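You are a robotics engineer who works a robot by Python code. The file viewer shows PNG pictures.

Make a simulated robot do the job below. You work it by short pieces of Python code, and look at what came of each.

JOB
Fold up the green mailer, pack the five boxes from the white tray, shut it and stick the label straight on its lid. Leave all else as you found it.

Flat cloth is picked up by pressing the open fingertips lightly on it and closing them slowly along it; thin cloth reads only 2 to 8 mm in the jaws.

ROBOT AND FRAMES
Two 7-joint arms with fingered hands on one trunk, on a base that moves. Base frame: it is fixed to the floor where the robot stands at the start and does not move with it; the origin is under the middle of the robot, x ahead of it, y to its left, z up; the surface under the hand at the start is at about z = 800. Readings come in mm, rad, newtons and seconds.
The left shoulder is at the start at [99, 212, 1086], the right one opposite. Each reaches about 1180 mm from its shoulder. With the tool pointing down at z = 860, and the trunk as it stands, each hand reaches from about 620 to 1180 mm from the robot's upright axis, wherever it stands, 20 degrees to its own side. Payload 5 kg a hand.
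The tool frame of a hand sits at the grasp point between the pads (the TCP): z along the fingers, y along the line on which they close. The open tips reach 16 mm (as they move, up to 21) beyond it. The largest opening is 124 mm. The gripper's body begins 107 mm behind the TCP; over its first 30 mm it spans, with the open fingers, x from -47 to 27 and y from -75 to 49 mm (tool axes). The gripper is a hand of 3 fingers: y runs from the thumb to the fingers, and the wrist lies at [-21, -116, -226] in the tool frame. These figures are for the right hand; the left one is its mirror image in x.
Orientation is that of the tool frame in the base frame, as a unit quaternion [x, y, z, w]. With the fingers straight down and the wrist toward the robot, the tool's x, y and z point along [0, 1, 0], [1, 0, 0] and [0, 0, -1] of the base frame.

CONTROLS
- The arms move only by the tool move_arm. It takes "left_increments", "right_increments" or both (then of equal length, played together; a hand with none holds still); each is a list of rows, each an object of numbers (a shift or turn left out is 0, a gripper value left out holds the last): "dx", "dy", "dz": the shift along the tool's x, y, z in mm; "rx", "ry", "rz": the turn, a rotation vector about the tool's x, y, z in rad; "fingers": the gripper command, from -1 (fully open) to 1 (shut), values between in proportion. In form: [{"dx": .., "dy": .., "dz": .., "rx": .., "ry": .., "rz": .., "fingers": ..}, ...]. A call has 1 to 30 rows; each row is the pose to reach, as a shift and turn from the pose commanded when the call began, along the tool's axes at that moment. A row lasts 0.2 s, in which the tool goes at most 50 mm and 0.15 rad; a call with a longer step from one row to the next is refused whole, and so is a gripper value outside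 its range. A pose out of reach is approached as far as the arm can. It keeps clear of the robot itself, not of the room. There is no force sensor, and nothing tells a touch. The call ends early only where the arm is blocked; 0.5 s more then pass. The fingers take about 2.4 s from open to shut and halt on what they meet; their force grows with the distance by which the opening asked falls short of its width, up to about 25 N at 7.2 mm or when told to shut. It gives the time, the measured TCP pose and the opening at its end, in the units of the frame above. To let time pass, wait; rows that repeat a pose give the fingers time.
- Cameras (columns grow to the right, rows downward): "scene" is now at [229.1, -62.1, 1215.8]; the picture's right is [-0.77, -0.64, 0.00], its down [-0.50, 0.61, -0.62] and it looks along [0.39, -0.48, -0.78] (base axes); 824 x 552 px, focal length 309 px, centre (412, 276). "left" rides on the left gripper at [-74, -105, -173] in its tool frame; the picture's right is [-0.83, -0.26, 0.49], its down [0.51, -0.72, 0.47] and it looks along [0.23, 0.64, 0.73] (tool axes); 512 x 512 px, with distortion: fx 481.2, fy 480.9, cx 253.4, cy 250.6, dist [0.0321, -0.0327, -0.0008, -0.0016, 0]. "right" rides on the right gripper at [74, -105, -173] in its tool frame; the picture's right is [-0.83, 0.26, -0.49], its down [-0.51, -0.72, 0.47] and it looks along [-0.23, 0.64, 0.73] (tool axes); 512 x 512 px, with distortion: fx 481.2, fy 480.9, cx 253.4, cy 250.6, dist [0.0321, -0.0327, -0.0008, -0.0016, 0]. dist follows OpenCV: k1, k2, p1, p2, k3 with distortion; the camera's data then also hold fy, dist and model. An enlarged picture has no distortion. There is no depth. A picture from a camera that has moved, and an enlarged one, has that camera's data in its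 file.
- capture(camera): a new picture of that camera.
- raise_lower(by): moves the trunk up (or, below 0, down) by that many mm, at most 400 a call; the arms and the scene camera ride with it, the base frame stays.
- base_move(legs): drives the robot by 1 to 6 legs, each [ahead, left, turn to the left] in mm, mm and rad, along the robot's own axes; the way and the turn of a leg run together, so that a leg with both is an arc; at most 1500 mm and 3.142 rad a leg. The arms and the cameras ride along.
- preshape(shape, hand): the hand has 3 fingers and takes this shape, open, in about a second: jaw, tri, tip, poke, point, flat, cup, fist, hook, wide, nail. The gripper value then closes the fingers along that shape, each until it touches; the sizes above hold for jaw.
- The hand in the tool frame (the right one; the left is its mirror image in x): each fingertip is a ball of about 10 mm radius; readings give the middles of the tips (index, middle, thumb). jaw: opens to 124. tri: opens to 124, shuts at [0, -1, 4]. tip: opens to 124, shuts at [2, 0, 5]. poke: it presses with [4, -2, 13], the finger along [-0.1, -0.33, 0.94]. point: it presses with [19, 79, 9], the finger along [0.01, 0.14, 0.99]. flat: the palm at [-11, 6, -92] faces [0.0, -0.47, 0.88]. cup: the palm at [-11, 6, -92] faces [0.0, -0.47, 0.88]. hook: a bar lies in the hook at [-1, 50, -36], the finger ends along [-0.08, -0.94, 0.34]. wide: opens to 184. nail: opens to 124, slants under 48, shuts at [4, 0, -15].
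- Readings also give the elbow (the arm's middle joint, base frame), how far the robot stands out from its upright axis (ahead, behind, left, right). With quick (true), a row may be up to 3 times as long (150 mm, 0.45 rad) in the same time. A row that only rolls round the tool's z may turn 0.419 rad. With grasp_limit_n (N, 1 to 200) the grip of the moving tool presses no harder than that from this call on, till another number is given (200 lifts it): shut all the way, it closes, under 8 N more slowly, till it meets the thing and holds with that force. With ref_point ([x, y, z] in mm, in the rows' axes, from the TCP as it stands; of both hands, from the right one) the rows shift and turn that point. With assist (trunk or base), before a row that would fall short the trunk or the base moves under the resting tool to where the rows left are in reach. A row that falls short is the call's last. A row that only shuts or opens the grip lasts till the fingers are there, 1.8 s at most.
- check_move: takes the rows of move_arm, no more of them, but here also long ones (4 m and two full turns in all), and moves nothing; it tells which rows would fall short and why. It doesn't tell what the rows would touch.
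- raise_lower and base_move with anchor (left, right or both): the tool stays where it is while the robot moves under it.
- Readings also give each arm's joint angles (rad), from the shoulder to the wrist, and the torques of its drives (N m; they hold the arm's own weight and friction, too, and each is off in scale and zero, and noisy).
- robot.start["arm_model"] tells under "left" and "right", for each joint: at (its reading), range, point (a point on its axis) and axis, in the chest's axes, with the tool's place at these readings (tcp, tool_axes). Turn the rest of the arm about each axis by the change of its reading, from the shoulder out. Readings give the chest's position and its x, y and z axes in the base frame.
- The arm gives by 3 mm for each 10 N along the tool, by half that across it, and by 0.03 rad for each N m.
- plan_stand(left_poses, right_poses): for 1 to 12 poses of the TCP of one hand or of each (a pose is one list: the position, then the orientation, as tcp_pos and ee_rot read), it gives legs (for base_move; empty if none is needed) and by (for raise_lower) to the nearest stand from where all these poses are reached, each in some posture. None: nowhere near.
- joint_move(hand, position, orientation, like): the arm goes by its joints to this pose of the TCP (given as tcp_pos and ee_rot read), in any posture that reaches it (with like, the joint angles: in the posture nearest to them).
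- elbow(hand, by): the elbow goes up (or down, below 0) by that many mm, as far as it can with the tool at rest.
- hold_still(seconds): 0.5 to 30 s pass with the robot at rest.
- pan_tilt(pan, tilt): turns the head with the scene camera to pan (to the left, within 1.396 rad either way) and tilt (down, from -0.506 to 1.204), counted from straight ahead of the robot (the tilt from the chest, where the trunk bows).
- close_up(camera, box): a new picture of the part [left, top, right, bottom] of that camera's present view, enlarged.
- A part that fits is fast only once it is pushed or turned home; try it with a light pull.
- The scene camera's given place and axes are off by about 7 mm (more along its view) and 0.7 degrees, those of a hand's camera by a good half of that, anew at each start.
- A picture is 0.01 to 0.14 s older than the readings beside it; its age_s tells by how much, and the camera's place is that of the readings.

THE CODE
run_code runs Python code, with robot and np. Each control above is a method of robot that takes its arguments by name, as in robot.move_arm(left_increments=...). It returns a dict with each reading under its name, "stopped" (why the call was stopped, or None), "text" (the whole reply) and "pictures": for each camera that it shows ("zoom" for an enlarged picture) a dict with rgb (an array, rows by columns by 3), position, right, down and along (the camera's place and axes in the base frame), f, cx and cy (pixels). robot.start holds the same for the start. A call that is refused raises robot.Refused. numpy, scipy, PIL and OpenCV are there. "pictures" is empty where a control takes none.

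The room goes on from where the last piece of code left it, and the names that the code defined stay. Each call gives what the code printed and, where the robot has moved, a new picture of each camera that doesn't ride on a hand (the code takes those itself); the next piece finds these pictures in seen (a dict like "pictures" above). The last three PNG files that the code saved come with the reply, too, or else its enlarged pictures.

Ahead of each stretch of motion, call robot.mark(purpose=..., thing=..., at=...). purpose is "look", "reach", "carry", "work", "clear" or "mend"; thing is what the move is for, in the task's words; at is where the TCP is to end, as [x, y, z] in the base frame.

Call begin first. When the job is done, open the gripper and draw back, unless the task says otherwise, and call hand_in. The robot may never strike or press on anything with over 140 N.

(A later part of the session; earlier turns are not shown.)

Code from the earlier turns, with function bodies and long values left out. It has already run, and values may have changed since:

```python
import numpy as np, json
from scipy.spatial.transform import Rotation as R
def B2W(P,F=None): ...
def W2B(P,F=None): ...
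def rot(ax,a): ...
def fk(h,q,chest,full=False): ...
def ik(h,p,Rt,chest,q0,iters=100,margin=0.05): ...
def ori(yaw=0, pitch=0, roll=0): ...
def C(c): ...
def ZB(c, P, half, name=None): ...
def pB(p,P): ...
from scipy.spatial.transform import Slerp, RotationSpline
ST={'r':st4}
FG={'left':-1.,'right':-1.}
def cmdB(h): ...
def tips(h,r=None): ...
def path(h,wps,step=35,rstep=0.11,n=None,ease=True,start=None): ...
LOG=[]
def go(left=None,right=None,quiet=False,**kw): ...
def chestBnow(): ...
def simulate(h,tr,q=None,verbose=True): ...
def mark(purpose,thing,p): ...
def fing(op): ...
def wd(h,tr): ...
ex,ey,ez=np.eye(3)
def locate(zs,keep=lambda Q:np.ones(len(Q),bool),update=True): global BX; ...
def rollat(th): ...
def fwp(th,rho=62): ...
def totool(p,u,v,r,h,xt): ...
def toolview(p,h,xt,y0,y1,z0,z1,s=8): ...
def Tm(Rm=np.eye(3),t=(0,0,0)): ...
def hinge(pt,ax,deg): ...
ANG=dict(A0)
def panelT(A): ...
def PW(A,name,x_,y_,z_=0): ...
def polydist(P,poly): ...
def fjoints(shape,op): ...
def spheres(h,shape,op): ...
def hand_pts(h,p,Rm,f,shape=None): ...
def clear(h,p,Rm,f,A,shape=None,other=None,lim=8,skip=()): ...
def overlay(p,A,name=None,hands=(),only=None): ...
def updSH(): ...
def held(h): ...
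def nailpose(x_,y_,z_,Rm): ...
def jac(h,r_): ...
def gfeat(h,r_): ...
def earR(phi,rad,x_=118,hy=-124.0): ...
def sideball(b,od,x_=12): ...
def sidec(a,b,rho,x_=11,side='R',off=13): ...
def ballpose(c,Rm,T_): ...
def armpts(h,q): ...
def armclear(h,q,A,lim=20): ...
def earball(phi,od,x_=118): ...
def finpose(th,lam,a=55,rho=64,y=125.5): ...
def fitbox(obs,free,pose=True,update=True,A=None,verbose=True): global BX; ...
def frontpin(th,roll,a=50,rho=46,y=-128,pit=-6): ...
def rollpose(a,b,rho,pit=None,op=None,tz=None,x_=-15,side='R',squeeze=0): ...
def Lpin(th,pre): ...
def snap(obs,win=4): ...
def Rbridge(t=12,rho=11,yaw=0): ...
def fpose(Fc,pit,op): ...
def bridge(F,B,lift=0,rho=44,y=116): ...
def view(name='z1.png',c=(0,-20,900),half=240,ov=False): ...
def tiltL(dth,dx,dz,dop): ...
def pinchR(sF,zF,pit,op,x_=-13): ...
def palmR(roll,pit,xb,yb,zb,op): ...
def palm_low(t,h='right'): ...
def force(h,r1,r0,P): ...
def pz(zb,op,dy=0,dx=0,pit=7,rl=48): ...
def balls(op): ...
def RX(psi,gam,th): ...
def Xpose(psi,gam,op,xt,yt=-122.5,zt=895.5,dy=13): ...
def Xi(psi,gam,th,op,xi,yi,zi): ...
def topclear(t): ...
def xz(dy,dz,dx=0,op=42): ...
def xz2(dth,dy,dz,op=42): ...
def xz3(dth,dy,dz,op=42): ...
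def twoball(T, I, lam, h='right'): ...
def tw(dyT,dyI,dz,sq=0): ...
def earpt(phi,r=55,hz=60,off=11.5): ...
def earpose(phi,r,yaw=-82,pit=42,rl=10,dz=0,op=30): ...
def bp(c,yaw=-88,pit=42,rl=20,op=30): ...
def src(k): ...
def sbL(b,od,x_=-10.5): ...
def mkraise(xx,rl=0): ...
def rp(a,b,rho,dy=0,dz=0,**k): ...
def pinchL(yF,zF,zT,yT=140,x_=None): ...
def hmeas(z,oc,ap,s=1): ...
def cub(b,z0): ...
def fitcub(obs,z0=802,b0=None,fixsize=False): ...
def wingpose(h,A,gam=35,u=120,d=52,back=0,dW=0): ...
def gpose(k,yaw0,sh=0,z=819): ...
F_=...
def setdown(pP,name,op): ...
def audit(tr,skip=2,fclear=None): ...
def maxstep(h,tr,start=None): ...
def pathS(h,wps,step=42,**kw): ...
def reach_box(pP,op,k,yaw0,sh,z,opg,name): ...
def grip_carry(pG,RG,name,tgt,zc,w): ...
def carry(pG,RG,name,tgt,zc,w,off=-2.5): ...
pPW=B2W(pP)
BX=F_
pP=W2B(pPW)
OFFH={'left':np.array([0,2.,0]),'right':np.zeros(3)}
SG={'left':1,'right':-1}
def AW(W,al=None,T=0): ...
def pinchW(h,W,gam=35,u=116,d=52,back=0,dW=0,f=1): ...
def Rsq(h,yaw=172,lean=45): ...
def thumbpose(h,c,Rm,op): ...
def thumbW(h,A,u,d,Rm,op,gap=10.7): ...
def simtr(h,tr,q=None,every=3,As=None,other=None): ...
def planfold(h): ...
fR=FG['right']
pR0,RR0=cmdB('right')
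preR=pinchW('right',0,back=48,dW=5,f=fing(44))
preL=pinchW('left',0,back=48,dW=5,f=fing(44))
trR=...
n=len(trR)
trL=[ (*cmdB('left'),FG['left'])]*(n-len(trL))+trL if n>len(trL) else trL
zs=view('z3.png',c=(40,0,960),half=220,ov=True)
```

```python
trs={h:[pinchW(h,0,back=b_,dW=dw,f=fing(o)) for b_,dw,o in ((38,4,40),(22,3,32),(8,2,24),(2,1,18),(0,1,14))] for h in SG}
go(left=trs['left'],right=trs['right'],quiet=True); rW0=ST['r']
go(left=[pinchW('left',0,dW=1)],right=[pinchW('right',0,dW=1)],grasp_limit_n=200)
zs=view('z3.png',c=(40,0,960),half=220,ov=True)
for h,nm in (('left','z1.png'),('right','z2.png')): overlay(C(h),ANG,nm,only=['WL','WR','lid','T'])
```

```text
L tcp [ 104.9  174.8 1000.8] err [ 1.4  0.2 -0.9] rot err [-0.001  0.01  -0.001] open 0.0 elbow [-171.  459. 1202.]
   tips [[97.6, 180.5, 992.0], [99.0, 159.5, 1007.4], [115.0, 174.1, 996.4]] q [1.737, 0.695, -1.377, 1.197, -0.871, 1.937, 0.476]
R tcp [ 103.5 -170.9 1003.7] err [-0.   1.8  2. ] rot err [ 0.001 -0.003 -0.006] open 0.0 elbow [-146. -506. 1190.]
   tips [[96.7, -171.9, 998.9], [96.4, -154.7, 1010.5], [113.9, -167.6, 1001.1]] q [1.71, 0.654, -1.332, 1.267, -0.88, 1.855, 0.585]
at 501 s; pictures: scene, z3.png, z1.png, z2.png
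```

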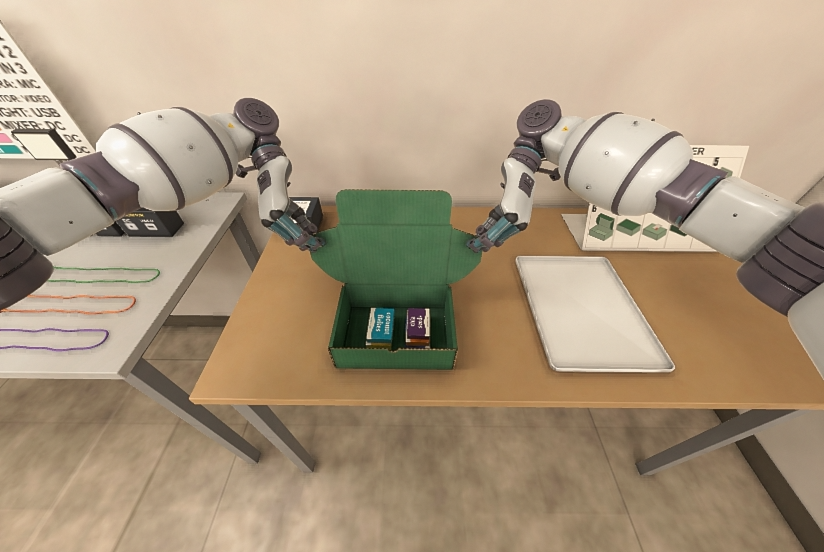

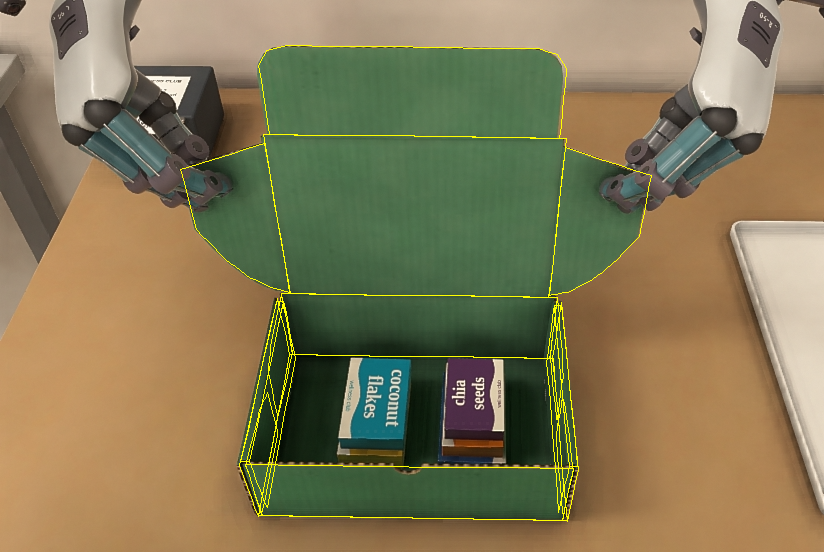

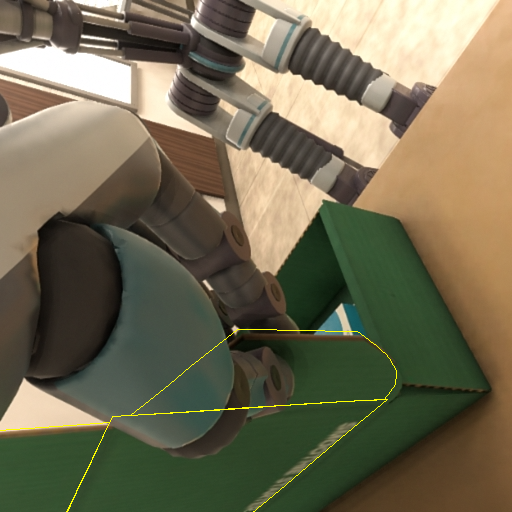

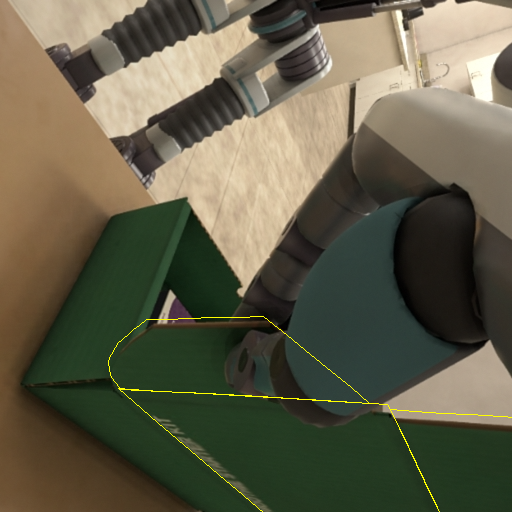

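```python
trs={h:[pinchW(h,W,dW=dw) for W,dw in ((3,3),(9,5),(16,6),(23,7),(30,7),(35,7))] for h in SG}
mark('work','fold the wings of the mailer lid in',pinchW('right',65)[0])
go(left=trs['left'],right=trs['right'])
ANG.update(AW(35))
zs=view('z3.png',c=(40,0,960),half=220,ov=True)
for h,nm in (('left','z1.png'),('right','z2.png')): overlay(C(h),ANG,nm,only=['WL','WR','lid','T'])
```

```text
L tcp [  73.8  164.2 1004.8] err [ 1.8 -0.3 -0.1] rot err [-0.     0.008 -0.007] open 0.0 elbow [-270.  563. 1210.]
   tips [[65.4, 166.8, 996.7], [78.8, 147.1, 1010.6], [83.5, 171.3, 1001.3]] q [1.679, 0.988, -1.356, 1.655, -0.874, 1.288, 1.068]
R tcp [  70.6 -160.6 1007.2] err [-1.5  1.9  2.3] rot err [-0.002  0.001  0.004] open 0.0 elbow [-237. -607. 1201.]
   tips [[65.0, -157.2, 1001.9], [74.4, -143.0, 1011.8], [81.2, -165.5, 1005.2]] q [1.658, 0.93, -1.325, 1.723, -0.948, 1.206, 1.196]
at 502 s; pictures: scene, z3.png, z1.png, z2.png
```

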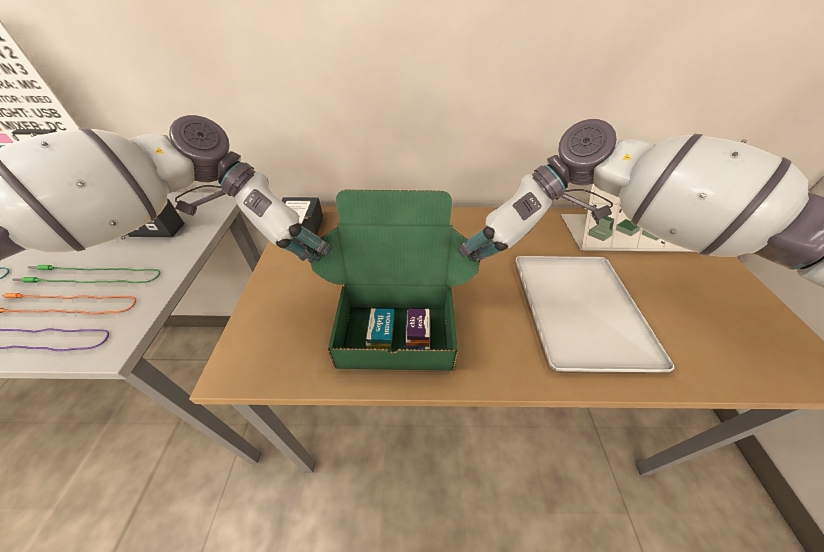

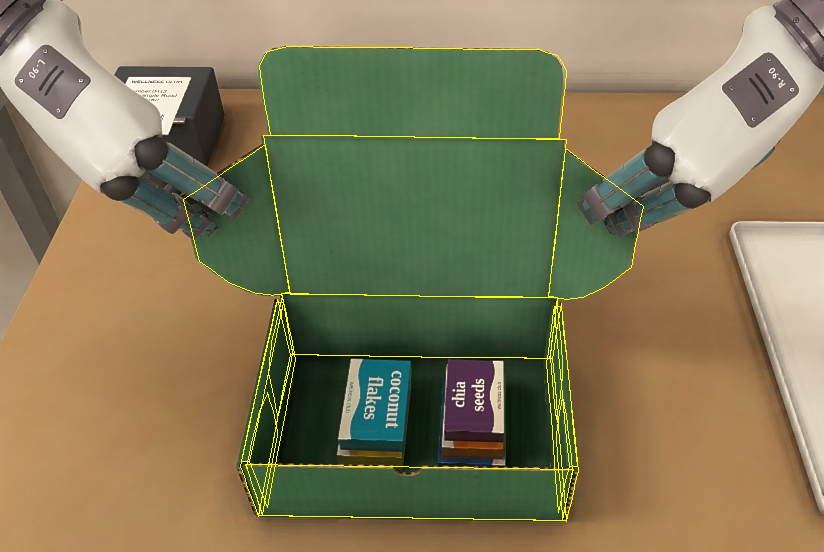

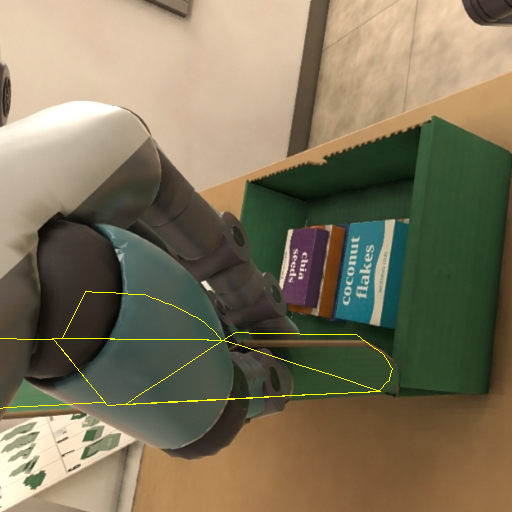

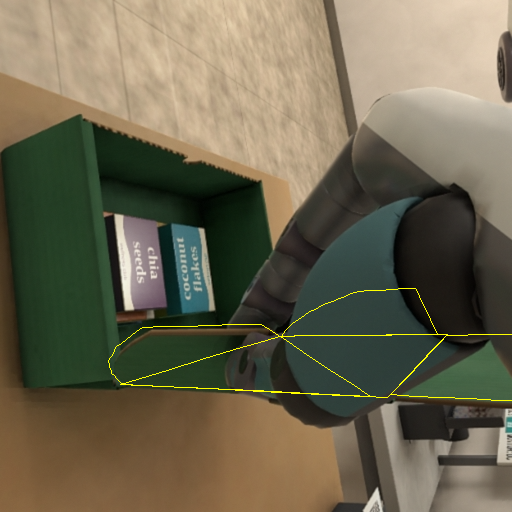

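```python
def plan2(h):
    tr=[pinchW(h,W,dW=dw) for W,dw in ((39,7),(46,6),(53,5),(60,4),(66,2))]; As=[AW(W) for W in (39,46,53,60,66)]
    R1=tr[-1][1]; sl=Slerp([0,1],R.from_matrix([R1,Rsq(h)]))
    ts=np.array([0,0.03,0.1,0.2,0.31,0.42,0.53,0.64,0.75,0.86,0.95,1]); ops=np.array([5,11,17,23,29,35,41,47,52,56,56,56])
    for t,op,tw_ in zip(ts,ops,np.linspace(0.08,1,12)):
        A=AW(66+30*tw_,-5.8+9*t); tr.append(thumbW(h,A,116-4*t,52-10*t,sl(t).as_matrix(),op)); As.append(A)
    return tr,As
trs={}
for h in SG:
    trs[h],As=plan2(h); print(maxstep(h,trs[h])); simtr(h,trs[h],None,20,As)
mark('work','fold the wings of the mailer lid in',trs['right'][-1][0])
go(left=trs['left'],right=trs['right'])
ANG.update(As[-1])
zs=view('z3.png',c=(40,0,960),half=220,ov=True)
for h,nm in (('left','z1.png'),('right','z2.png')): overlay(C(h),ANG,nm,only=['WL','WR','lid','T'])
```

```text
(np.float64(6.946175922057839), 0.12118698397604474)
l 0 [ 1.68  1.02 -1.36  1.71 -0.9   1.21  1.14] 0.0 {}
l 16 [ 1.61  0.9  -1.32  1.63 -0.75  1.62  0.56] 0.001 {}
(np.float64(6.946175922057833), 0.12118698397604459)
r 0 [ 1.66  0.95 -1.33  1.76 -0.98  1.14  1.27] 0.0 {}
r 16 [ 1.58  0.83 -1.28  1.67 -0.79  1.54  0.66] 0.0 {}
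L tcp [8.000e-01 1.276e+02 9.976e+02] err [ 1.9  2.9 -0.7] rot err [-0.002  0.006  0.008] open 60.5 elbow [-247.  534. 1182.]
   tips [[-38.3, 125.7, 992.6], [-35.2, 109.8, 1009.7], [46.8, 130.5, 991.1]] q [1.609, 0.906, -1.325, 1.625, -0.749, 1.618, 0.565]
R tcp [  -2.  -122.7 1000.4] err [-0.9  0.1  2.1] rot err [-0.004 -0.006 -0.013] open 59.2 elbow [-217. -575. 1168.]
   tips [[-39.6, -119.8, 994.5], [-36.2, -103.4, 1011.7], [43.3, -126.2, 994.8]] q [1.58, 0.84, -1.279, 1.682, -0.796, 1.527, 0.674]
at 507 s; pictures: scene, z3.png, z1.png, z2.png
```

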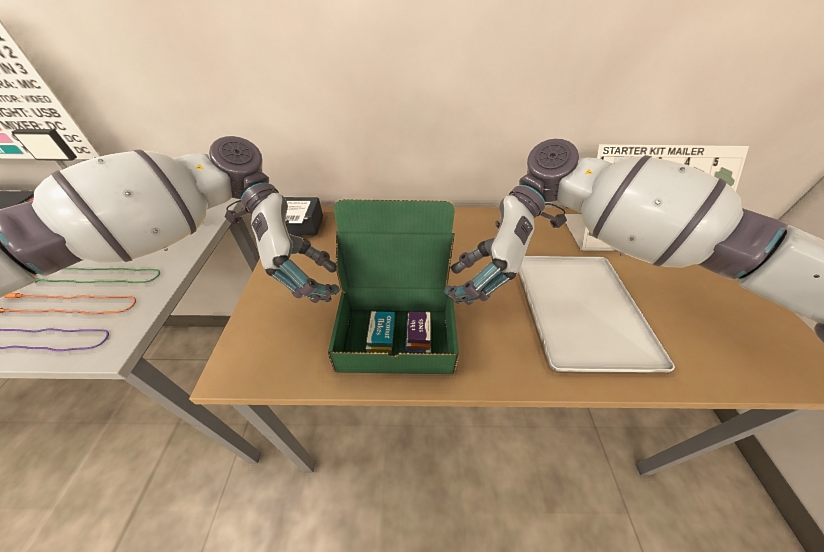

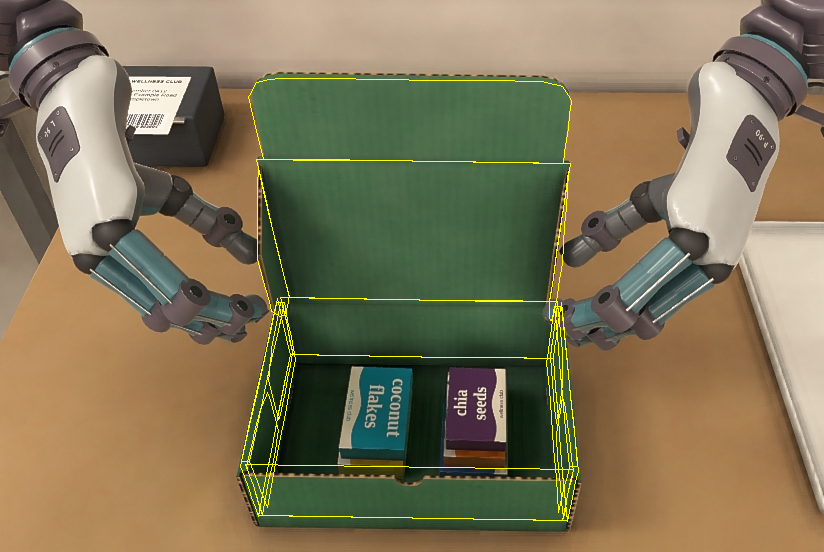

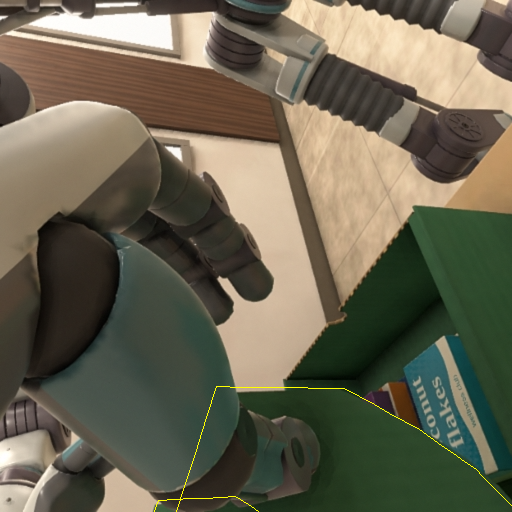

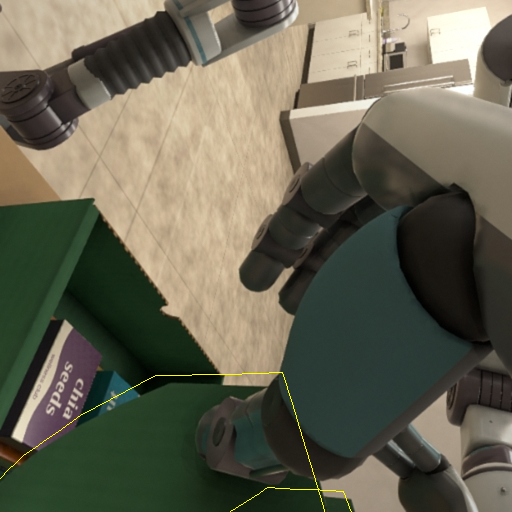

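```python
za=ZB('scene',(0,120,930),130,'z1.png'); zb=ZB('scene',(0,-120,930),130,'z2.png')
print(ANG)
```

```text
{'F': 91, 'B': np.float64(88.77499999999999), 'FR': 90, 'FL': 90, 'BR': 90, 'BL': 90, 'SR': 90, 'SL': 90, 'IR': 180, 'IL': 180, 'lid': np.float64(4.425000000000011), 'WR': np.float64(96.0), 'WL': np.float64(96.0), 'T': 0}
at 507 s; pictures: z1.png, z2.png
```

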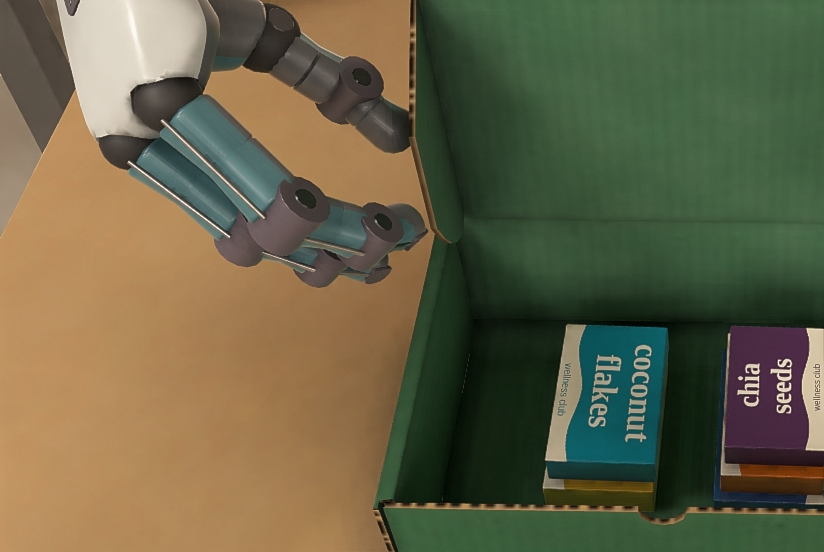

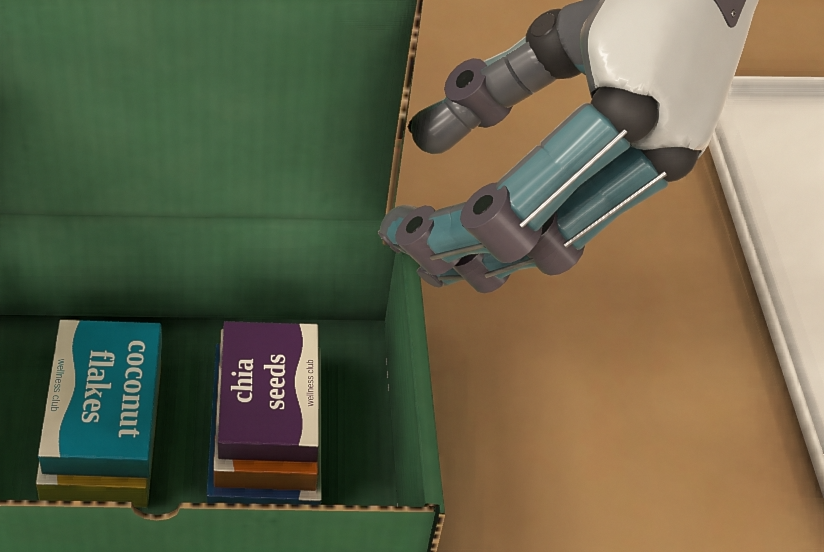

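```python
obs=[(za,'SL',(-85.3,209.5),(375,511)),(zb,'SR',(-85.3,-209.5),(443,516)),(zs,'SL',(-85.3,128.5),(258,526)),(zs,'SR',(-85.3,-128.5),(569,530)),
(za,'WL',(299,189),(414,137)),(za,'WL',(237.7,189),(434,230)),(zb,'WR',(299,-189),(402,125)),(za,'B',(166,60),(600,220)),(zs,'lid',(332.5,117.8),(258,160)),(zs,'lid',(332.5,-117.8),(569,163)),(zs,'T',(406,90),(270,73)),(zs,'T',(406,-90),(548,76))]
obs=[o for o in obs if o[1]!='B']
F_,A_=fitbox(obs,['lid','WL','WR','B'],update=False)
Bs=dict(BX); BX=F_
for h in SG:
    T=panelT(A_)['WL' if h=='left' else 'WR']; c=(tips(h)[2]-T[:3,3])@T[:3,:3]; print(h,'u,d,gap',round(c[0]-166,1),round(abs(c[1])-117.8,1),round(c[2],1))
overlay(view('z3.png',c=(40,0,960),half=220),A_,'z3.png'); BX=Bs
```

```text
pose [-9.1 -0.4] 0.11 from start [-5.9 23.6] -0.39 {'lid': 2.6, 'WL': 97.5, 'WR': 100.6, 'B': 87.4} res [1.3 1.4 1.1 1.  0.6 0.9 5.9 2.3 1.7 6.2 4.7]
left u,d,gap 108.6 30.2 -17.1
right u,d,gap 112.3 34.1 -14.6
at 507 s; pictures: z3.png
```

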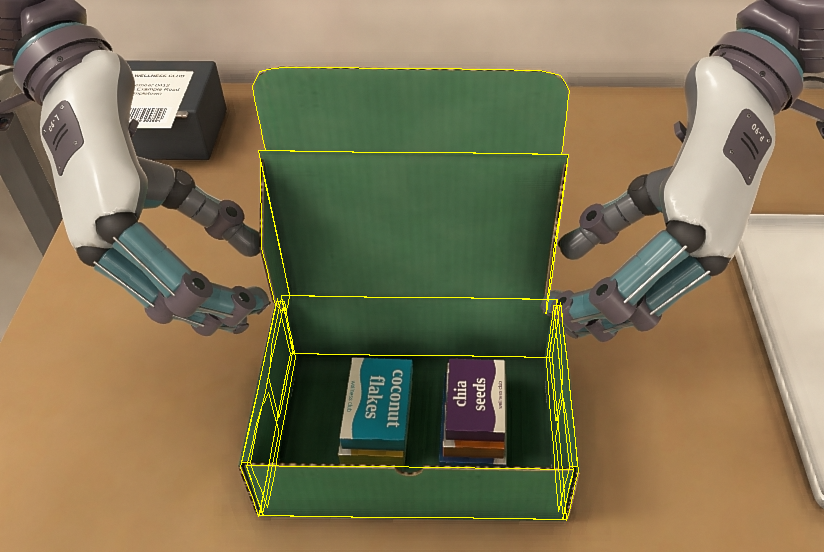

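```python
BX=F_; ANG.update(A_)
def lidlocal(h):
    p,Rm=cmdB(h); c=p+Rm@balls((1-FG[h])*62)[2]; T=panelT(ANG)['lid']; return (c-T[:3,3])@T[:3,:3],Rm
LL={h:lidlocal(h) for h in SG}; print({h:v[0].round(1) for h,v in LL.items()})
def AL(al,T=0,W=None):
    B_=min(90,87.4+al*0.25); d=dict(ANG,B=B_,lid=al+90-B_,T=T)
    if W: d.update(WL=W,WR=W)
    return d
def lidthumb(h,al,du=0,dy=0,op=56,dd=0):
    c,Rm=LL[h]; T=panelT(AL(al))['lid']; P=(T@np.r_[c+[du,SG[h]*dy,dd],1])[:3]; return (P-Rm@balls(op)[2],Rm,fing(op))
trs={h:[lidthumb(h,al,du) for al,du in ((1,-1.5),(4,-2.5),(8,-2.5),(13,-2.5),(18,-2.5),(22,-2.5),(25,-2.5))] for h in SG}
mark('work','swing the mailer lid down with its wings in',lidthumb('right',50)[0])
go(left=trs['left'],right=trs['right'])
ANG.update(AL(25))
zs=view('z3.png',c=(20,0,930),half=200,ov=True)
for h,nm in (('left','z1.png'),('right','z2.png')): overlay(C(h),ANG,nm,only=['WL','WR','lid','T'])
```

```text
{'left': array([275.5, 126.4,  41.8]), 'right': array([ 275.5, -123.7,   42.3])}
L tcp [-35.4 126.9 967.5] err [ 1.6  1.7 -0.6] rot err [-0.001  0.007 -0.001] open 55.8 elbow [-264.  552. 1170.]
   tips [[-74.4, 125.4, 962.5], [-71.5, 109.4, 979.7], [3.3, 127.3, 960.6]] q [1.546, 0.967, -1.333, 1.742, -0.778, 1.553, 0.555]
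R tcp [ -37.7 -122.2  970.3] err [-0.4  0.2  2.4] rot err [-0.003 -0.004 -0.005] open 55.1 elbow [-233. -592. 1151.]
   tips [[-75.3, -119.5, 964.5], [-72.0, -103.1, 981.7], [1.2, -124.2, 963.8]] q [1.515, 0.894, -1.29, 1.794, -0.827, 1.459, 0.667]
at 509 s; pictures: scene, z3.png, z1.png, z2.png
```

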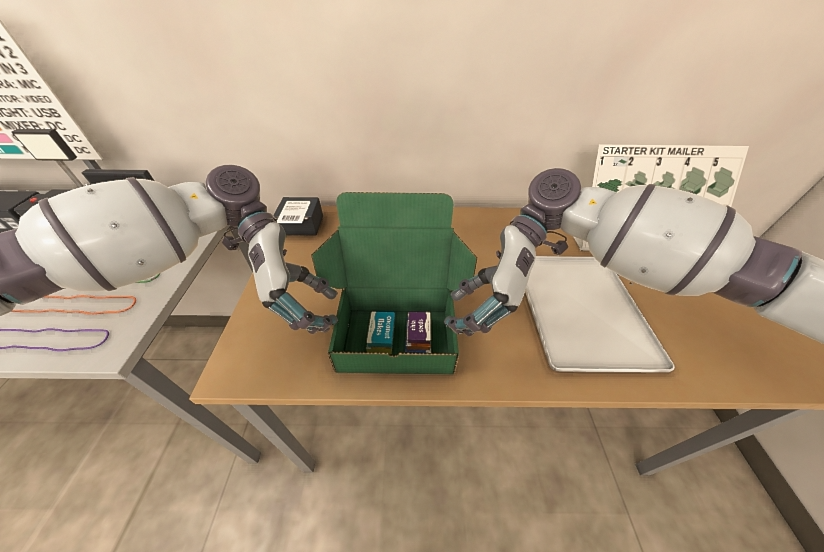

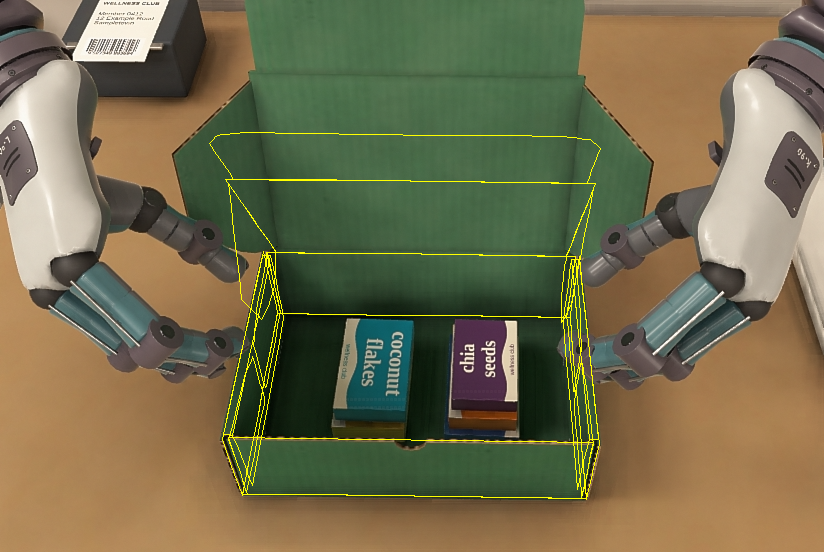

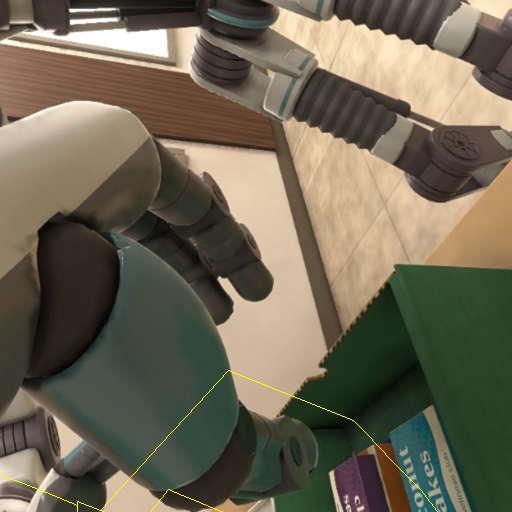

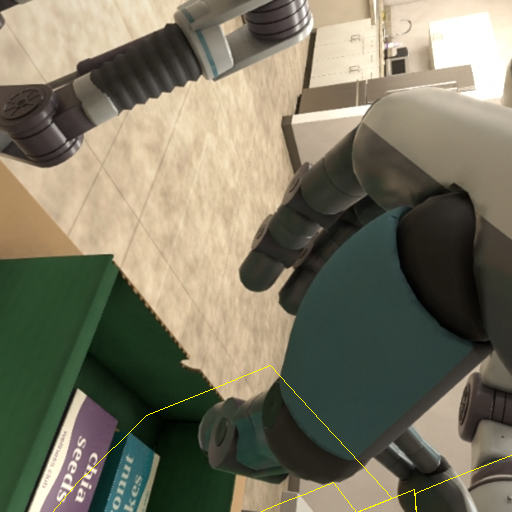

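```python
zs=view('z3.png',c=(20,0,960),half=220)
ANG.update(B=85.5,lid=0,WL=45,WR=45,T=0)
print(pB(zs,np.array([PW(ANG,'WL',299,189),PW(ANG,'WR',299,-189),PW(ANG,'lid',332.5,117.8)])).round(0))
```

```text
[[196. 195.]
 [631. 200.]
 [267. 123.]]
at 509 s; pictures: z3.png
```

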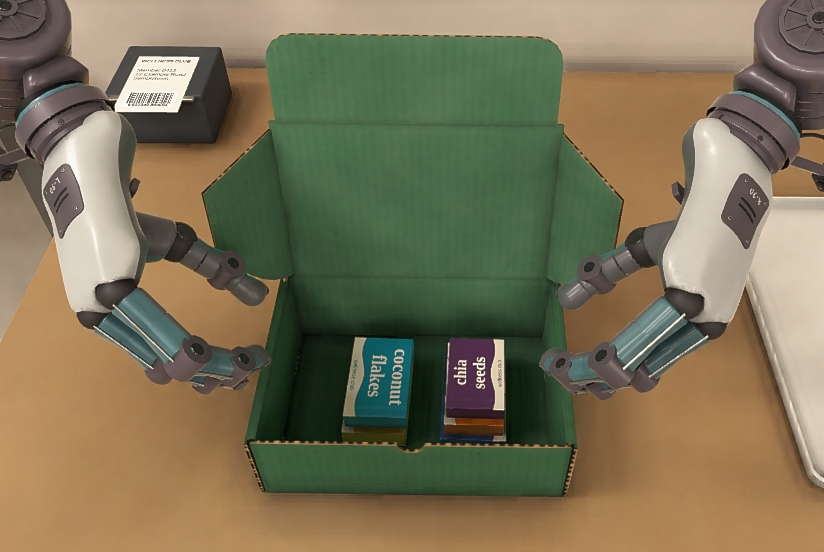

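```python
obs=[(zs,'SL',(-85.3,209.5),(245,445)),(zs,'SR',(-85.3,-209.5),(577,449)),(zs,'SL',(-85.3,128.5),(263,491)),(zs,'SR',(-85.3,-128.5),(564,496)),
(zs,'WL',(299,189),(203,193)),(zs,'WR',(299,-189),(622,201)),(zs,'lid',(332.5,117.8),(269,121)),(zs,'lid',(332.5,-117.8),(563,124)),(zs,'T',(406,90),(296,33)),(zs,'T',(406,-90),(531,36))]
fitbox(obs,['lid','WL','WR'])
def wingpose2(h,A,gam,lag,pit,u=116,d=52,back=0):
    s=SG[h]; k='WL' if s>0 else 'WR'; T=panelT(A)[k]; Q=panelT(dict(A,**{k:A[k]-lag}))[k][:3,:3]
    z_=-(np.cos(np.radians(gam))*Q[:,0]+np.sin(np.radians(gam))*s*Q[:,1]); y_=Q[:,2]; x_=np.cross(y_,z_); Rm=np.c_[x_,y_,z_]@rot(ex,-np.radians(pit))
    P=(T@np.array([166+u,s*(117.8+d),0,1]))[:3]
    return (P-Rm@np.array([0,-2,5+back])+OFFH[h],Rm,1)
def AA(W,al,T=0):
    B_=min(90,85.5+max(0,al+4.5)*0.3); return dict(ANG,B=B_,lid=al+90-B_,WL=W,WR=W,T=T)
ch=chestBnow(); rows_=[]
for gam in (0,12,24,36):
  for lag in (0,15,30):
    for pit in (0,15,28):
      out=[]
      for h in ('left','right'):
        q=np.array(ST['r'][h+'_joint angles']); prev=(*cmdB(h),1)
        for W,al,fr in ((52,-4.5,0.3),(94,5,1),(94,25,1),(94,44,1)):
            t=wingpose2(h,AA(W,al),gam,lag*fr,pit*fr); q=simulate(h,path(h,[t],start=prev),q,verbose=False); prev=t
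        e=np.linalg.norm(fk(h,q,ch,True)[0]-t[0]); out.append((q[3:].round(1).tolist(),round(float(e))))
      sk=[(n,k) for n in('i2','m2','t2') for k in('WL','WR')]
      c0=clear('right',*t,AA(94,44,0),lim=15,skip=sk); c1=clear('right',*t,AA(94,44,45),lim=15,skip=sk)
      print(gam,lag,pit,out,wd('right',[t]),min(c0.items(),key=lambda kv:kv[1]) if c0 else '',min(c1.items(),key=lambda kv:kv[1]) if c1 else '')
```

```text
pose [-0.3  0.1] -0.11 from start [-6.2 23.7] -0.5 {'lid': -1.9, 'WL': 51.2, 'WR': 53.6} res [1.  1.  1.  0.8 0.5 0.2 1.5 1.  3.3 3.6]
0 0 0 [([2.4, -2.7, 0.5, 3.0], 0), ([2.4, -2.7, 0.7, 3.0], 0)] [400] ('palm-T', 9) ('cush-T', -13)
0 0 15 [([2.3, -2.0, 0.1, 2.3], 0), ([2.3, -2.6, 0.3, 2.8], 0)] [436] ('i1-WR', 10) ('m0-T', -13)
0 0 28 [([2.2, -0.5, 0.3, 0.8], 0), ([2.2, -1.0, 0.2, 1.2], 0)] [481] ('i1-WR', 5) ('m0-T', -11)
0 15 0 [([2.4, -2.3, 0.6, 2.6], 0), ([2.4, -2.5, 0.7, 2.8], 0)] [411] ('t1-WR', 11) ('cush-T', -13)
0 15 15 [([2.3, -1.5, 0.4, 1.8], 0), ([2.3, -2.0, 0.4, 2.2], 0)] [450] ('i1-WR', 7) ('m0-T', -13)
0 15 28 [([2.1, -0.9, 0.5, 1.0], 0), ([2.2, -1.1, 0.4, 1.3], 0)] [497] ('i1-WR', 3) ('m0-T', -13)
0 30 0 [([2.4, -2.1, 0.7, 2.2], 0), ([2.4, -2.3, 0.8, 2.4], 0)] [424] ('i1-WR', 7) ('cush-T', -12)
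0 30 15 [([2.2, -1.5, 0.6, 1.6], 0), ([2.3, -1.7, 0.6, 1.9], 0)] [466] ('i1-WR', 4) ('m0-T', -12)
0 30 28 [([2.1, -1.0, 0.8, 1.2], 0), ([2.1, -1.2, 0.7, 1.4], 0)] [514] ('i1-WR', 1) ('m0-T', -11)
12 0 0 [([2.4, -2.8, 0.5, 3.0], 13), ([2.4, -2.8, 0.7, 3.0], 15)] [388] ('t1-WR', 12) ('cush-T', -11)
12 0 15 [([2.3, -2.6, 0.1, 2.6], 0), ([2.4, -2.8, 0.3, 2.8], 0)] [425] ('i1-WR', 10) ('m0-T', -9)
12 0 28 [([2.2, -0.4, 0.3, 0.4], 0), ([2.2, -1.0, 0.2, 0.9], 0)] [472] ('i1-WR', 5) ('m0-T', -3)
12 15 0 [([2.4, -2.7, 0.5, 2.7], 0), ([2.4, -2.8, 0.7, 2.8], 0)] [395] ('i1-WR', 11) ('cush-T', -9)
12 15 15 [([2.3, -1.7, 0.2, 1.6], 0), ([2.3, -2.3, 0.3, 2.3], 0)] [437] ('i1-WR', 6) ('m0-T', -3)
12 15 28 [([2.2, -0.7, 0.4, 0.7], 0), ([2.2, -1.1, 0.3, 1.0], 0)] [486] ('i1-WR', 2) ('m0-T', -2)
12 30 0 [([2.4, -2.3, 0.6, 2.2], 0), ([2.4, -2.5, 0.7, 2.4], 0)] [405] ('i1-WR', 6) ('cush-T', -5)
12 30 15 [([2.3, -1.5, 0.5, 1.4], 0), ([2.3, -1.8, 0.5, 1.8], 0)] [451] ('i1-WR', 1) ('cush-T', 0)
12 30 28 [([2.1, -1.0, 0.7, 0.9], 0), ([2.2, -1.2, 0.6, 1.1], 0)] [503] ('i1-WR', -1) ('m0-T', -1)
24 0 0 [([2.4, -2.8, 0.5, 2.3], 0), ([2.4, -2.8, 0.7, 3.0], 40)] [391] ('t1-WR', 12) ('cush-T', 5)
24 0 15 [([2.3, -2.8, 0.1, 2.5], 0), ([2.4, -2.8, 0.3, 2.4], 0)] [427] ('i1-WR', 9) ('i1-WR', 9)
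24 0 28 [([2.2, -0.4, 0.3, 0.1], 0), ([2.2, -1.0, 0.2, 0.6], 0)] [472] ('i1-WR', 4) ('i1-WR', 4)
24 15 0 [([2.4, -2.8, 0.4, 2.4], 0), ([2.4, -2.8, 0.6, 2.3], 0)] [395] ('i1-WR', 10) ('i1-WR', 10)
24 15 15 [([2.3, -1.4, 0.1, 1.1], 0), ([2.3, -2.6, 0.2, 2.2], 0)] [435] ('i1-WR', 4) ('i1-WR', 4)
24 15 28 [([2.2, -0.6, 0.4, 0.3], 0), ([2.2, -0.9, 0.3, 0.7], 0)] [484] ('i1-WR', 0) ('i1-WR', 0)
24 30 0 [([2.4, -2.6, 0.4, 2.2], 0), ([2.4, -2.8, 0.6, 2.4], 0)] [402] ('i1-WR', 5) ('i1-WR', 5)
24 30 15 [([2.3, -1.3, 0.3, 1.0], 0), ([2.3, -1.9, 0.3, 1.6], 0)] [448] ('i1-WR', 0) ('i1-WR', 0)
24 30 28 [([2.1, -0.9, 0.6, 0.6], 0), ([2.2, -1.1, 0.5, 0.8], 0)] [499] ('i1-WR', -3) ('i1-WR', -3)
36 0 0 [([2.4, -2.8, 0.5, 3.0], 63), ([2.4, -2.8, 0.5, 1.8], 0)] [410] ('t1-WR', 12) ('t1-WR', 12)
36 0 15 [([2.3, -2.8, -0.0, 2.2], 0), ([2.3, -2.8, 0.1, 2.1], 0)] [440] ('i1-WR', 9) ('i1-WR', 9)
36 0 28 [([2.2, -0.4, 0.4, -0.1], 0), ([2.2, -1.0, 0.3, 0.4], 0)] [481] ('i1-WR', 4) ('i1-WR', 4)
36 15 0 [([2.4, -2.8, 0.3, 2.1], 0), ([2.4, -2.8, 0.5, 1.9], 0)] [410] ('i1-WR', 10) ('i1-WR', 10)
36 15 15 [([2.3, -0.8, 0.1, 0.2], 0), ([2.3, -2.7, 0.1, 2.1], 0)] [446] ('i1-WR', 5) ('i1-WR', 5)
36 15 28 [([2.1, -0.4, 0.4, -0.1], 0), ([2.2, -0.8, 0.3, 0.2], 0)] [490] ('i1-WR', 0) ('i1-WR', 0)
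36 30 0 [([2.3, -2.8, 0.2, 2.2], 0), ([2.4, -2.8, 0.4, 2.1], 0)] [414] ('i1-WR', 5) ('i1-WR', 5)
36 30 15 [([2.2, -0.9, 0.3, 0.3], 0), ([2.3, -1.7, 0.2, 1.1], 0)] [456] ('i1-WR', 1) ('i1-WR', 1)
36 30 28 [([2.1, -0.7, 0.6, 0.2], 0), ([2.2, -1.0, 0.5, 0.4], 0)] [504] ('i1-WR', -3) ('i1-WR', -3)
at 509 s; pictures: none, as the robot has not moved
```

```python
def tuckpose(A,gam=35,lead=0,s_=52,y_=-45,back=0,f=1):
    T=panelT(A)['T']; Q=panelT(dict(A,T=A['T']+lead))['T'][:3,:3]
    z_=-(np.cos(np.radians(gam))*Q[:,0]-np.sin(np.radians(gam))*Q[:,1]); y__=Q[:,2]; x_=np.cross(y__,z_); Rm=np.c_[x_,y__,z_]
    P=(T@np.array([332.5+s_,y_,0,1]))[:3]
    return (P-Rm@np.array([0,-2,5+back]),Rm,f)
def AT(T,al):
    B_=min(89,85.5+max(0,al+6.4)*0.5); return dict(ANG,B=B_,lid=al+90-B_,T=T)
preT=tuckpose(ANG,lead=18,back=42,f=fing(48)); print(preT[0].round(0),preT[1].round(2))
pR0,RR0=cmdB('right'); pL0,RL0=cmdB('left')
trR=pathS('right',[(pR0+[-8,-14,45],RR0,fing(54)),(np.array([-15,-130,1090.]),Slerp([0,1],R.from_matrix([RR0,preT[1]]))(0.5).as_matrix(),fing(50)),(np.array([50,-85,1148.]),preT[1],fing(48)),preT],step=36)
def simtr(h,tr,q=None,every=3,As=None,sk=('WL','WR'),lim=4):
    q=np.array(q if q is not None else ST['r'][h+'_joint angles']); ch=chestBnow()
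    for i,t in enumerate(tr):
        q,e=ik(h,t[0],t[1],ch,q,60,0.02); A=As[i] if As else ANG
        c=clear(h,t[0]-OFFH[h],t[1],t[2],A,lim=lim,skip=[(n,k) for n in('i2','m2','t2') for k in sk]); c.update(armclear(h,q,A,15))
        if i%every==0 or i==len(tr)-1 or c or e>0.003: print(h[0],i,q.round(2),round(e,3),c)
    return q
q=simtr('right',trR,sk=(),lim=6)
inT=[tuckpose(ANG,lead=ld,back=b_,f=fing(o)) for b_,ld,o in ((32,17,44),(18,15,36),(7,13,28),(1,12,22),(0,12,17))]
q=simtr('right',inT,q,sk=('T',))
seqT=[(4,-6.2,15),(10,-5.8,17),(18,-5,17),(27,-4,15),(36,-3,12),(45,-2,8),(54,-1,4),(63,0,0),(72,0.5,-4),(80,1,-8),(86,1,-11)]
As=[AT(T,al) for T,al,ld in seqT]; fT=[tuckpose(A,lead=ld) for A,(T,al,ld) in zip(As,seqT)]
q=simtr('right',fT,q,2,As,sk=('T',)); print(maxstep('right',fT,inT[-1]),wd('right',fT))
preL=wingpose2('left',ANG,24,5,8,back=44); preL=(preL[0],preL[1],fing(44))
trL=pathS('left',[(pL0+[-8,16,45],RL0,fing(54)),(np.array([-10,165,1052.]),Slerp([0,1],R.from_matrix([RL0,preL[1]]))(0.4).as_matrix(),fing(48)),preL],step=25)
simtr('left',trL,sk=(),lim=6); print(preL[0],len(trL),len(trR))
```

```text
[ 105.  -72. 1137.] [[ 0.12 -0.98  0.17]
 [-0.82  0.    0.57]
 [-0.56 -0.2  -0.8 ]]
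r 0 [ 1.53  0.91 -1.28  1.81 -0.81  1.48  0.68] 0.001 {}
r 3 [ 1.68  0.9  -1.24  1.84 -0.82  1.55  0.79] 0.0 {}
r 6 [ 1.84  0.73 -1.24  1.72 -0.92  1.64  0.84] 0.0 {}
r 9 [ 1.86  0.62 -1.26  1.51 -0.97  1.69  0.75] 0.001 {}
r 0 [ 1.85  0.6  -1.27  1.49 -0.97  1.69  0.74] 0.0 {}
r 3 [ 1.83  0.55 -1.29  1.41 -0.93  1.72  0.74] 0.0 {}
r 4 [ 1.83  0.55 -1.29  1.41 -0.94  1.71  0.74] 0.0 {}
r 0 [ 1.83  0.59 -1.29  1.52 -1.02  1.63  0.73] 0.0 {}
r 2 [ 1.83  0.7  -1.29  1.79 -1.23  1.44  0.75] 0.0 {}
r 4 [ 1.81  0.79 -1.32  2.03 -1.48  1.28  0.82] 0.0 {}
r 6 [ 1.78  0.85 -1.36  2.2  -1.75  1.18  0.9 ] 0.0 {}
r 8 [ 1.72  0.88 -1.41  2.32 -2.07  1.12  0.99] 0.0 {}
r 10 [ 1.66  0.9  -1.44  2.37 -2.3   1.09  1.04] 0.0 {}
(np.float64(12.917603438497983), 0.15358897417550121) [725, 686, 640, 596, 557, 523, 491, 463, 442, 428, 421]
l 0 [ 1.56  0.98 -1.32  1.76 -0.77  1.56  0.57] 0.001 {}
l 3 [ 1.65  1.04 -1.3   1.77 -0.71  1.57  0.77] 0.0 {}
l 6 [ 1.72  1.01 -1.34  1.69 -0.74  1.5   1.06] 0.0 {}
l 9 [ 1.76  0.96 -1.38  1.61 -0.78  1.46  1.26] 0.0 {}
[  57.53375255  169.64446186 1047.54643937] 10 10
at 509 s; pictures: none, as the robot has not moved
```

```python
mark('reach','tuck flap of the mailer lid',inT[-1][0])
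go(left=trL,right=trR)
overlay(C('right'),ANG,'z2.png',only=['WL','WR','lid','T']); overlay(C('left'),ANG,'z1.png',only=['WL','WR','lid','T'])
zs=view('z3.png',c=(40,0,1000),half=220,ov=True)
```

```text
L tcp [  58.5  171.1 1046.6] err [ 1.   1.4 -0.9] rot err [-0.003  0.011 -0.001] open 44.0 elbow [-241.  550. 1227.]
   tips [[30.4, 153.0, 1046.4], [47.0, 138.6, 1054.2], [83.3, 192.3, 1036.1]] q [1.758, 0.953, -1.374, 1.602, -0.782, 1.466, 1.265]
R tcp [ 103.5  -69.6 1137.8] err [-1.9  2.4  1.1] rot err [-0.002 -0.001  0.001] open 47.5 elbow [-123. -492. 1258.]
   tips [[71.7, -73.3, 1122.1], [69.0, -53.3, 1135.9], [138.2, -67.7, 1142.1]] q [1.868, 0.621, -1.269, 1.522, -0.965, 1.688, 0.752]
at 511 s; pictures: scene, z2.png, z1.png, z3.png
```

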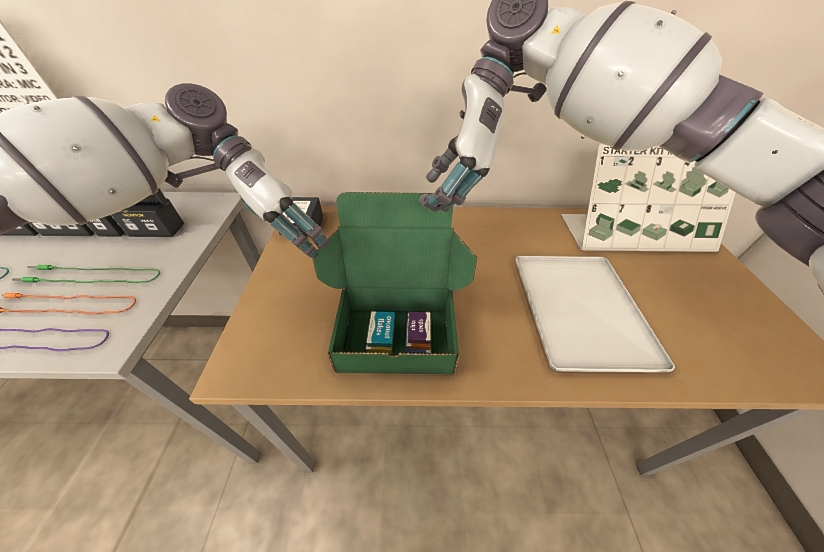

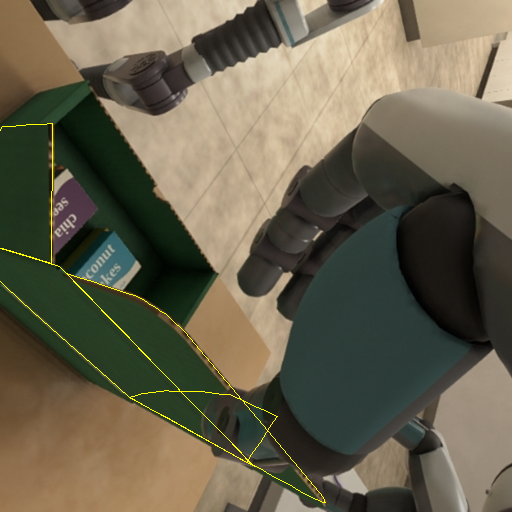

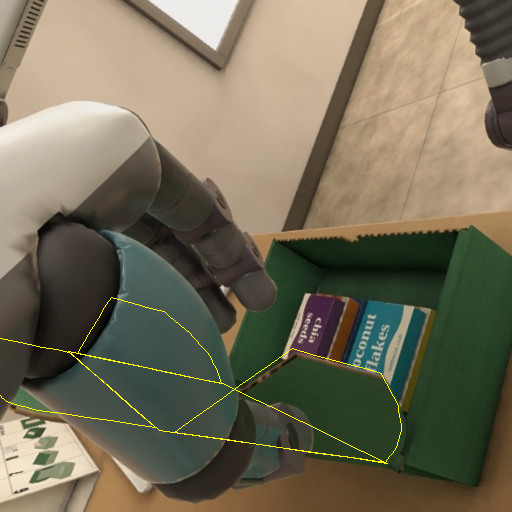

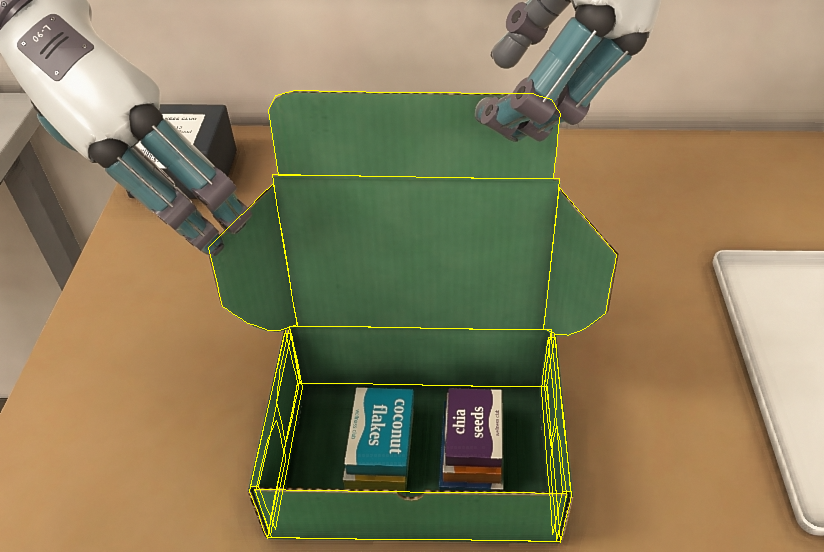

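```python
go(right=inT,quiet=True)
go(right=[(inT[-1][0],inT[-1][1],1)],grasp_limit_n=200); rT0=ST['r']
assert ST['r']['right_opening']<8
seqT=[(4,-6.2,15),(10,-5.8,17),(18,-5,17),(27,-4,15),(35,-3,13),(43,-2,9),(51,-1,6),(60,0,2),(69,0.5,-2),(78,1,-6),(84,1,-9),(87,1,-10)]
As=[AT(T,al) for T,al,ld in seqT]; fT=[tuckpose(A,lead=ld) for A,(T,al,ld) in zip(As,seqT)]
print(maxstep('right',fT))
mark('work','fold the tuck flap of the mailer lid',fT[-1][0])
go(right=fT[:5]); ANG.update(As[4])
overlay(C('right'),ANG,'z2.png',only=['WL','WR','lid','T']); zs=view('z3.png',c=(40,0,980),half=220,ov=True)
```

```text
R tcp [ 110.5  -47.7 1105.7] err [-2.2  0.2  2.4] rot err [-0.005 -0.005  0.001] open 1.1 elbow [-108. -465. 1238.]
   tips [[103.0, -50.5, 1096.8], [103.5, -32.8, 1110.4], [121.3, -46.1, 1104.1]] q [1.831, 0.548, -1.29, 1.419, -0.937, 1.712, 0.749]
(np.float64(12.917603438497983), 0.15358897417550121)
Traceback (most recent call last):
  File "code242", line 8, in <module>
    go(right=fT[:5]); ANG.update(As[4])
    ~~^^^^^^^^^^^^^^
  File "code15", line 78, in go
    r=robot.move_arm(**{h+'_increments':rows(h,t[i:i+sz]) for h,t in trs.items()},**kw); ST['r']=r; LOG.append(r)
Refused: row 3 steps farther than a row can; nothing moved
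at 515 s; pictures: scene
```

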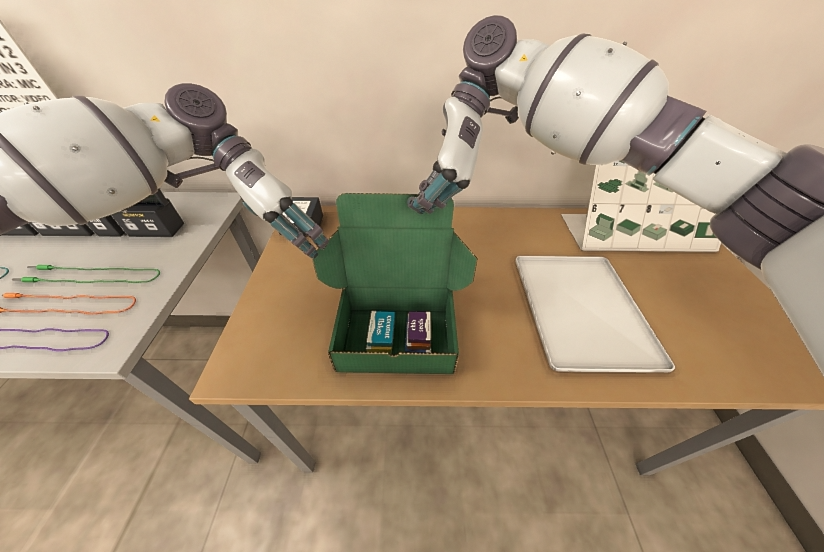

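```python
seqT=[(3,-6.2,14),(8,-6,16),(14,-5.5,17),(21,-4.8,16),(28,-4,15),(35,-3,13),(43,-2,9),(51,-1,6),(60,0,2),(69,0.5,-2),(78,1,-6),(84,1,-9),(87,1,-10)]
As=[AT(T,al) for T,al,ld in seqT]; fT=[tuckpose(A,lead=ld) for A,(T,al,ld) in zip(As,seqT)]
print(maxstep('right',fT))
go(right=fT[:6]); ANG.update(As[5])
overlay(C('right'),ANG,'z2.png',only=['WL','WR','lid','T']); zs=view('z3.png',c=(40,0,980),half=220,ov=True)
```

```text
(np.float64(11.838940874240377), 0.13089969389957484)
R tcp [  62.9  -47.3 1099.6] err [-2.5  0.6  5.3] rot err [-0.001 -0.005 -0.003] open 0.0 elbow [-169. -555. 1240.]
   tips [[62.7, -50.0, 1087.9], [55.7, -34.0, 1100.4], [72.9, -46.2, 1105.9]] q [1.817, 0.789, -1.312, 2.033, -1.485, 1.288, 0.824]
at 516 s; pictures: scene, z2.png, z3.png
```

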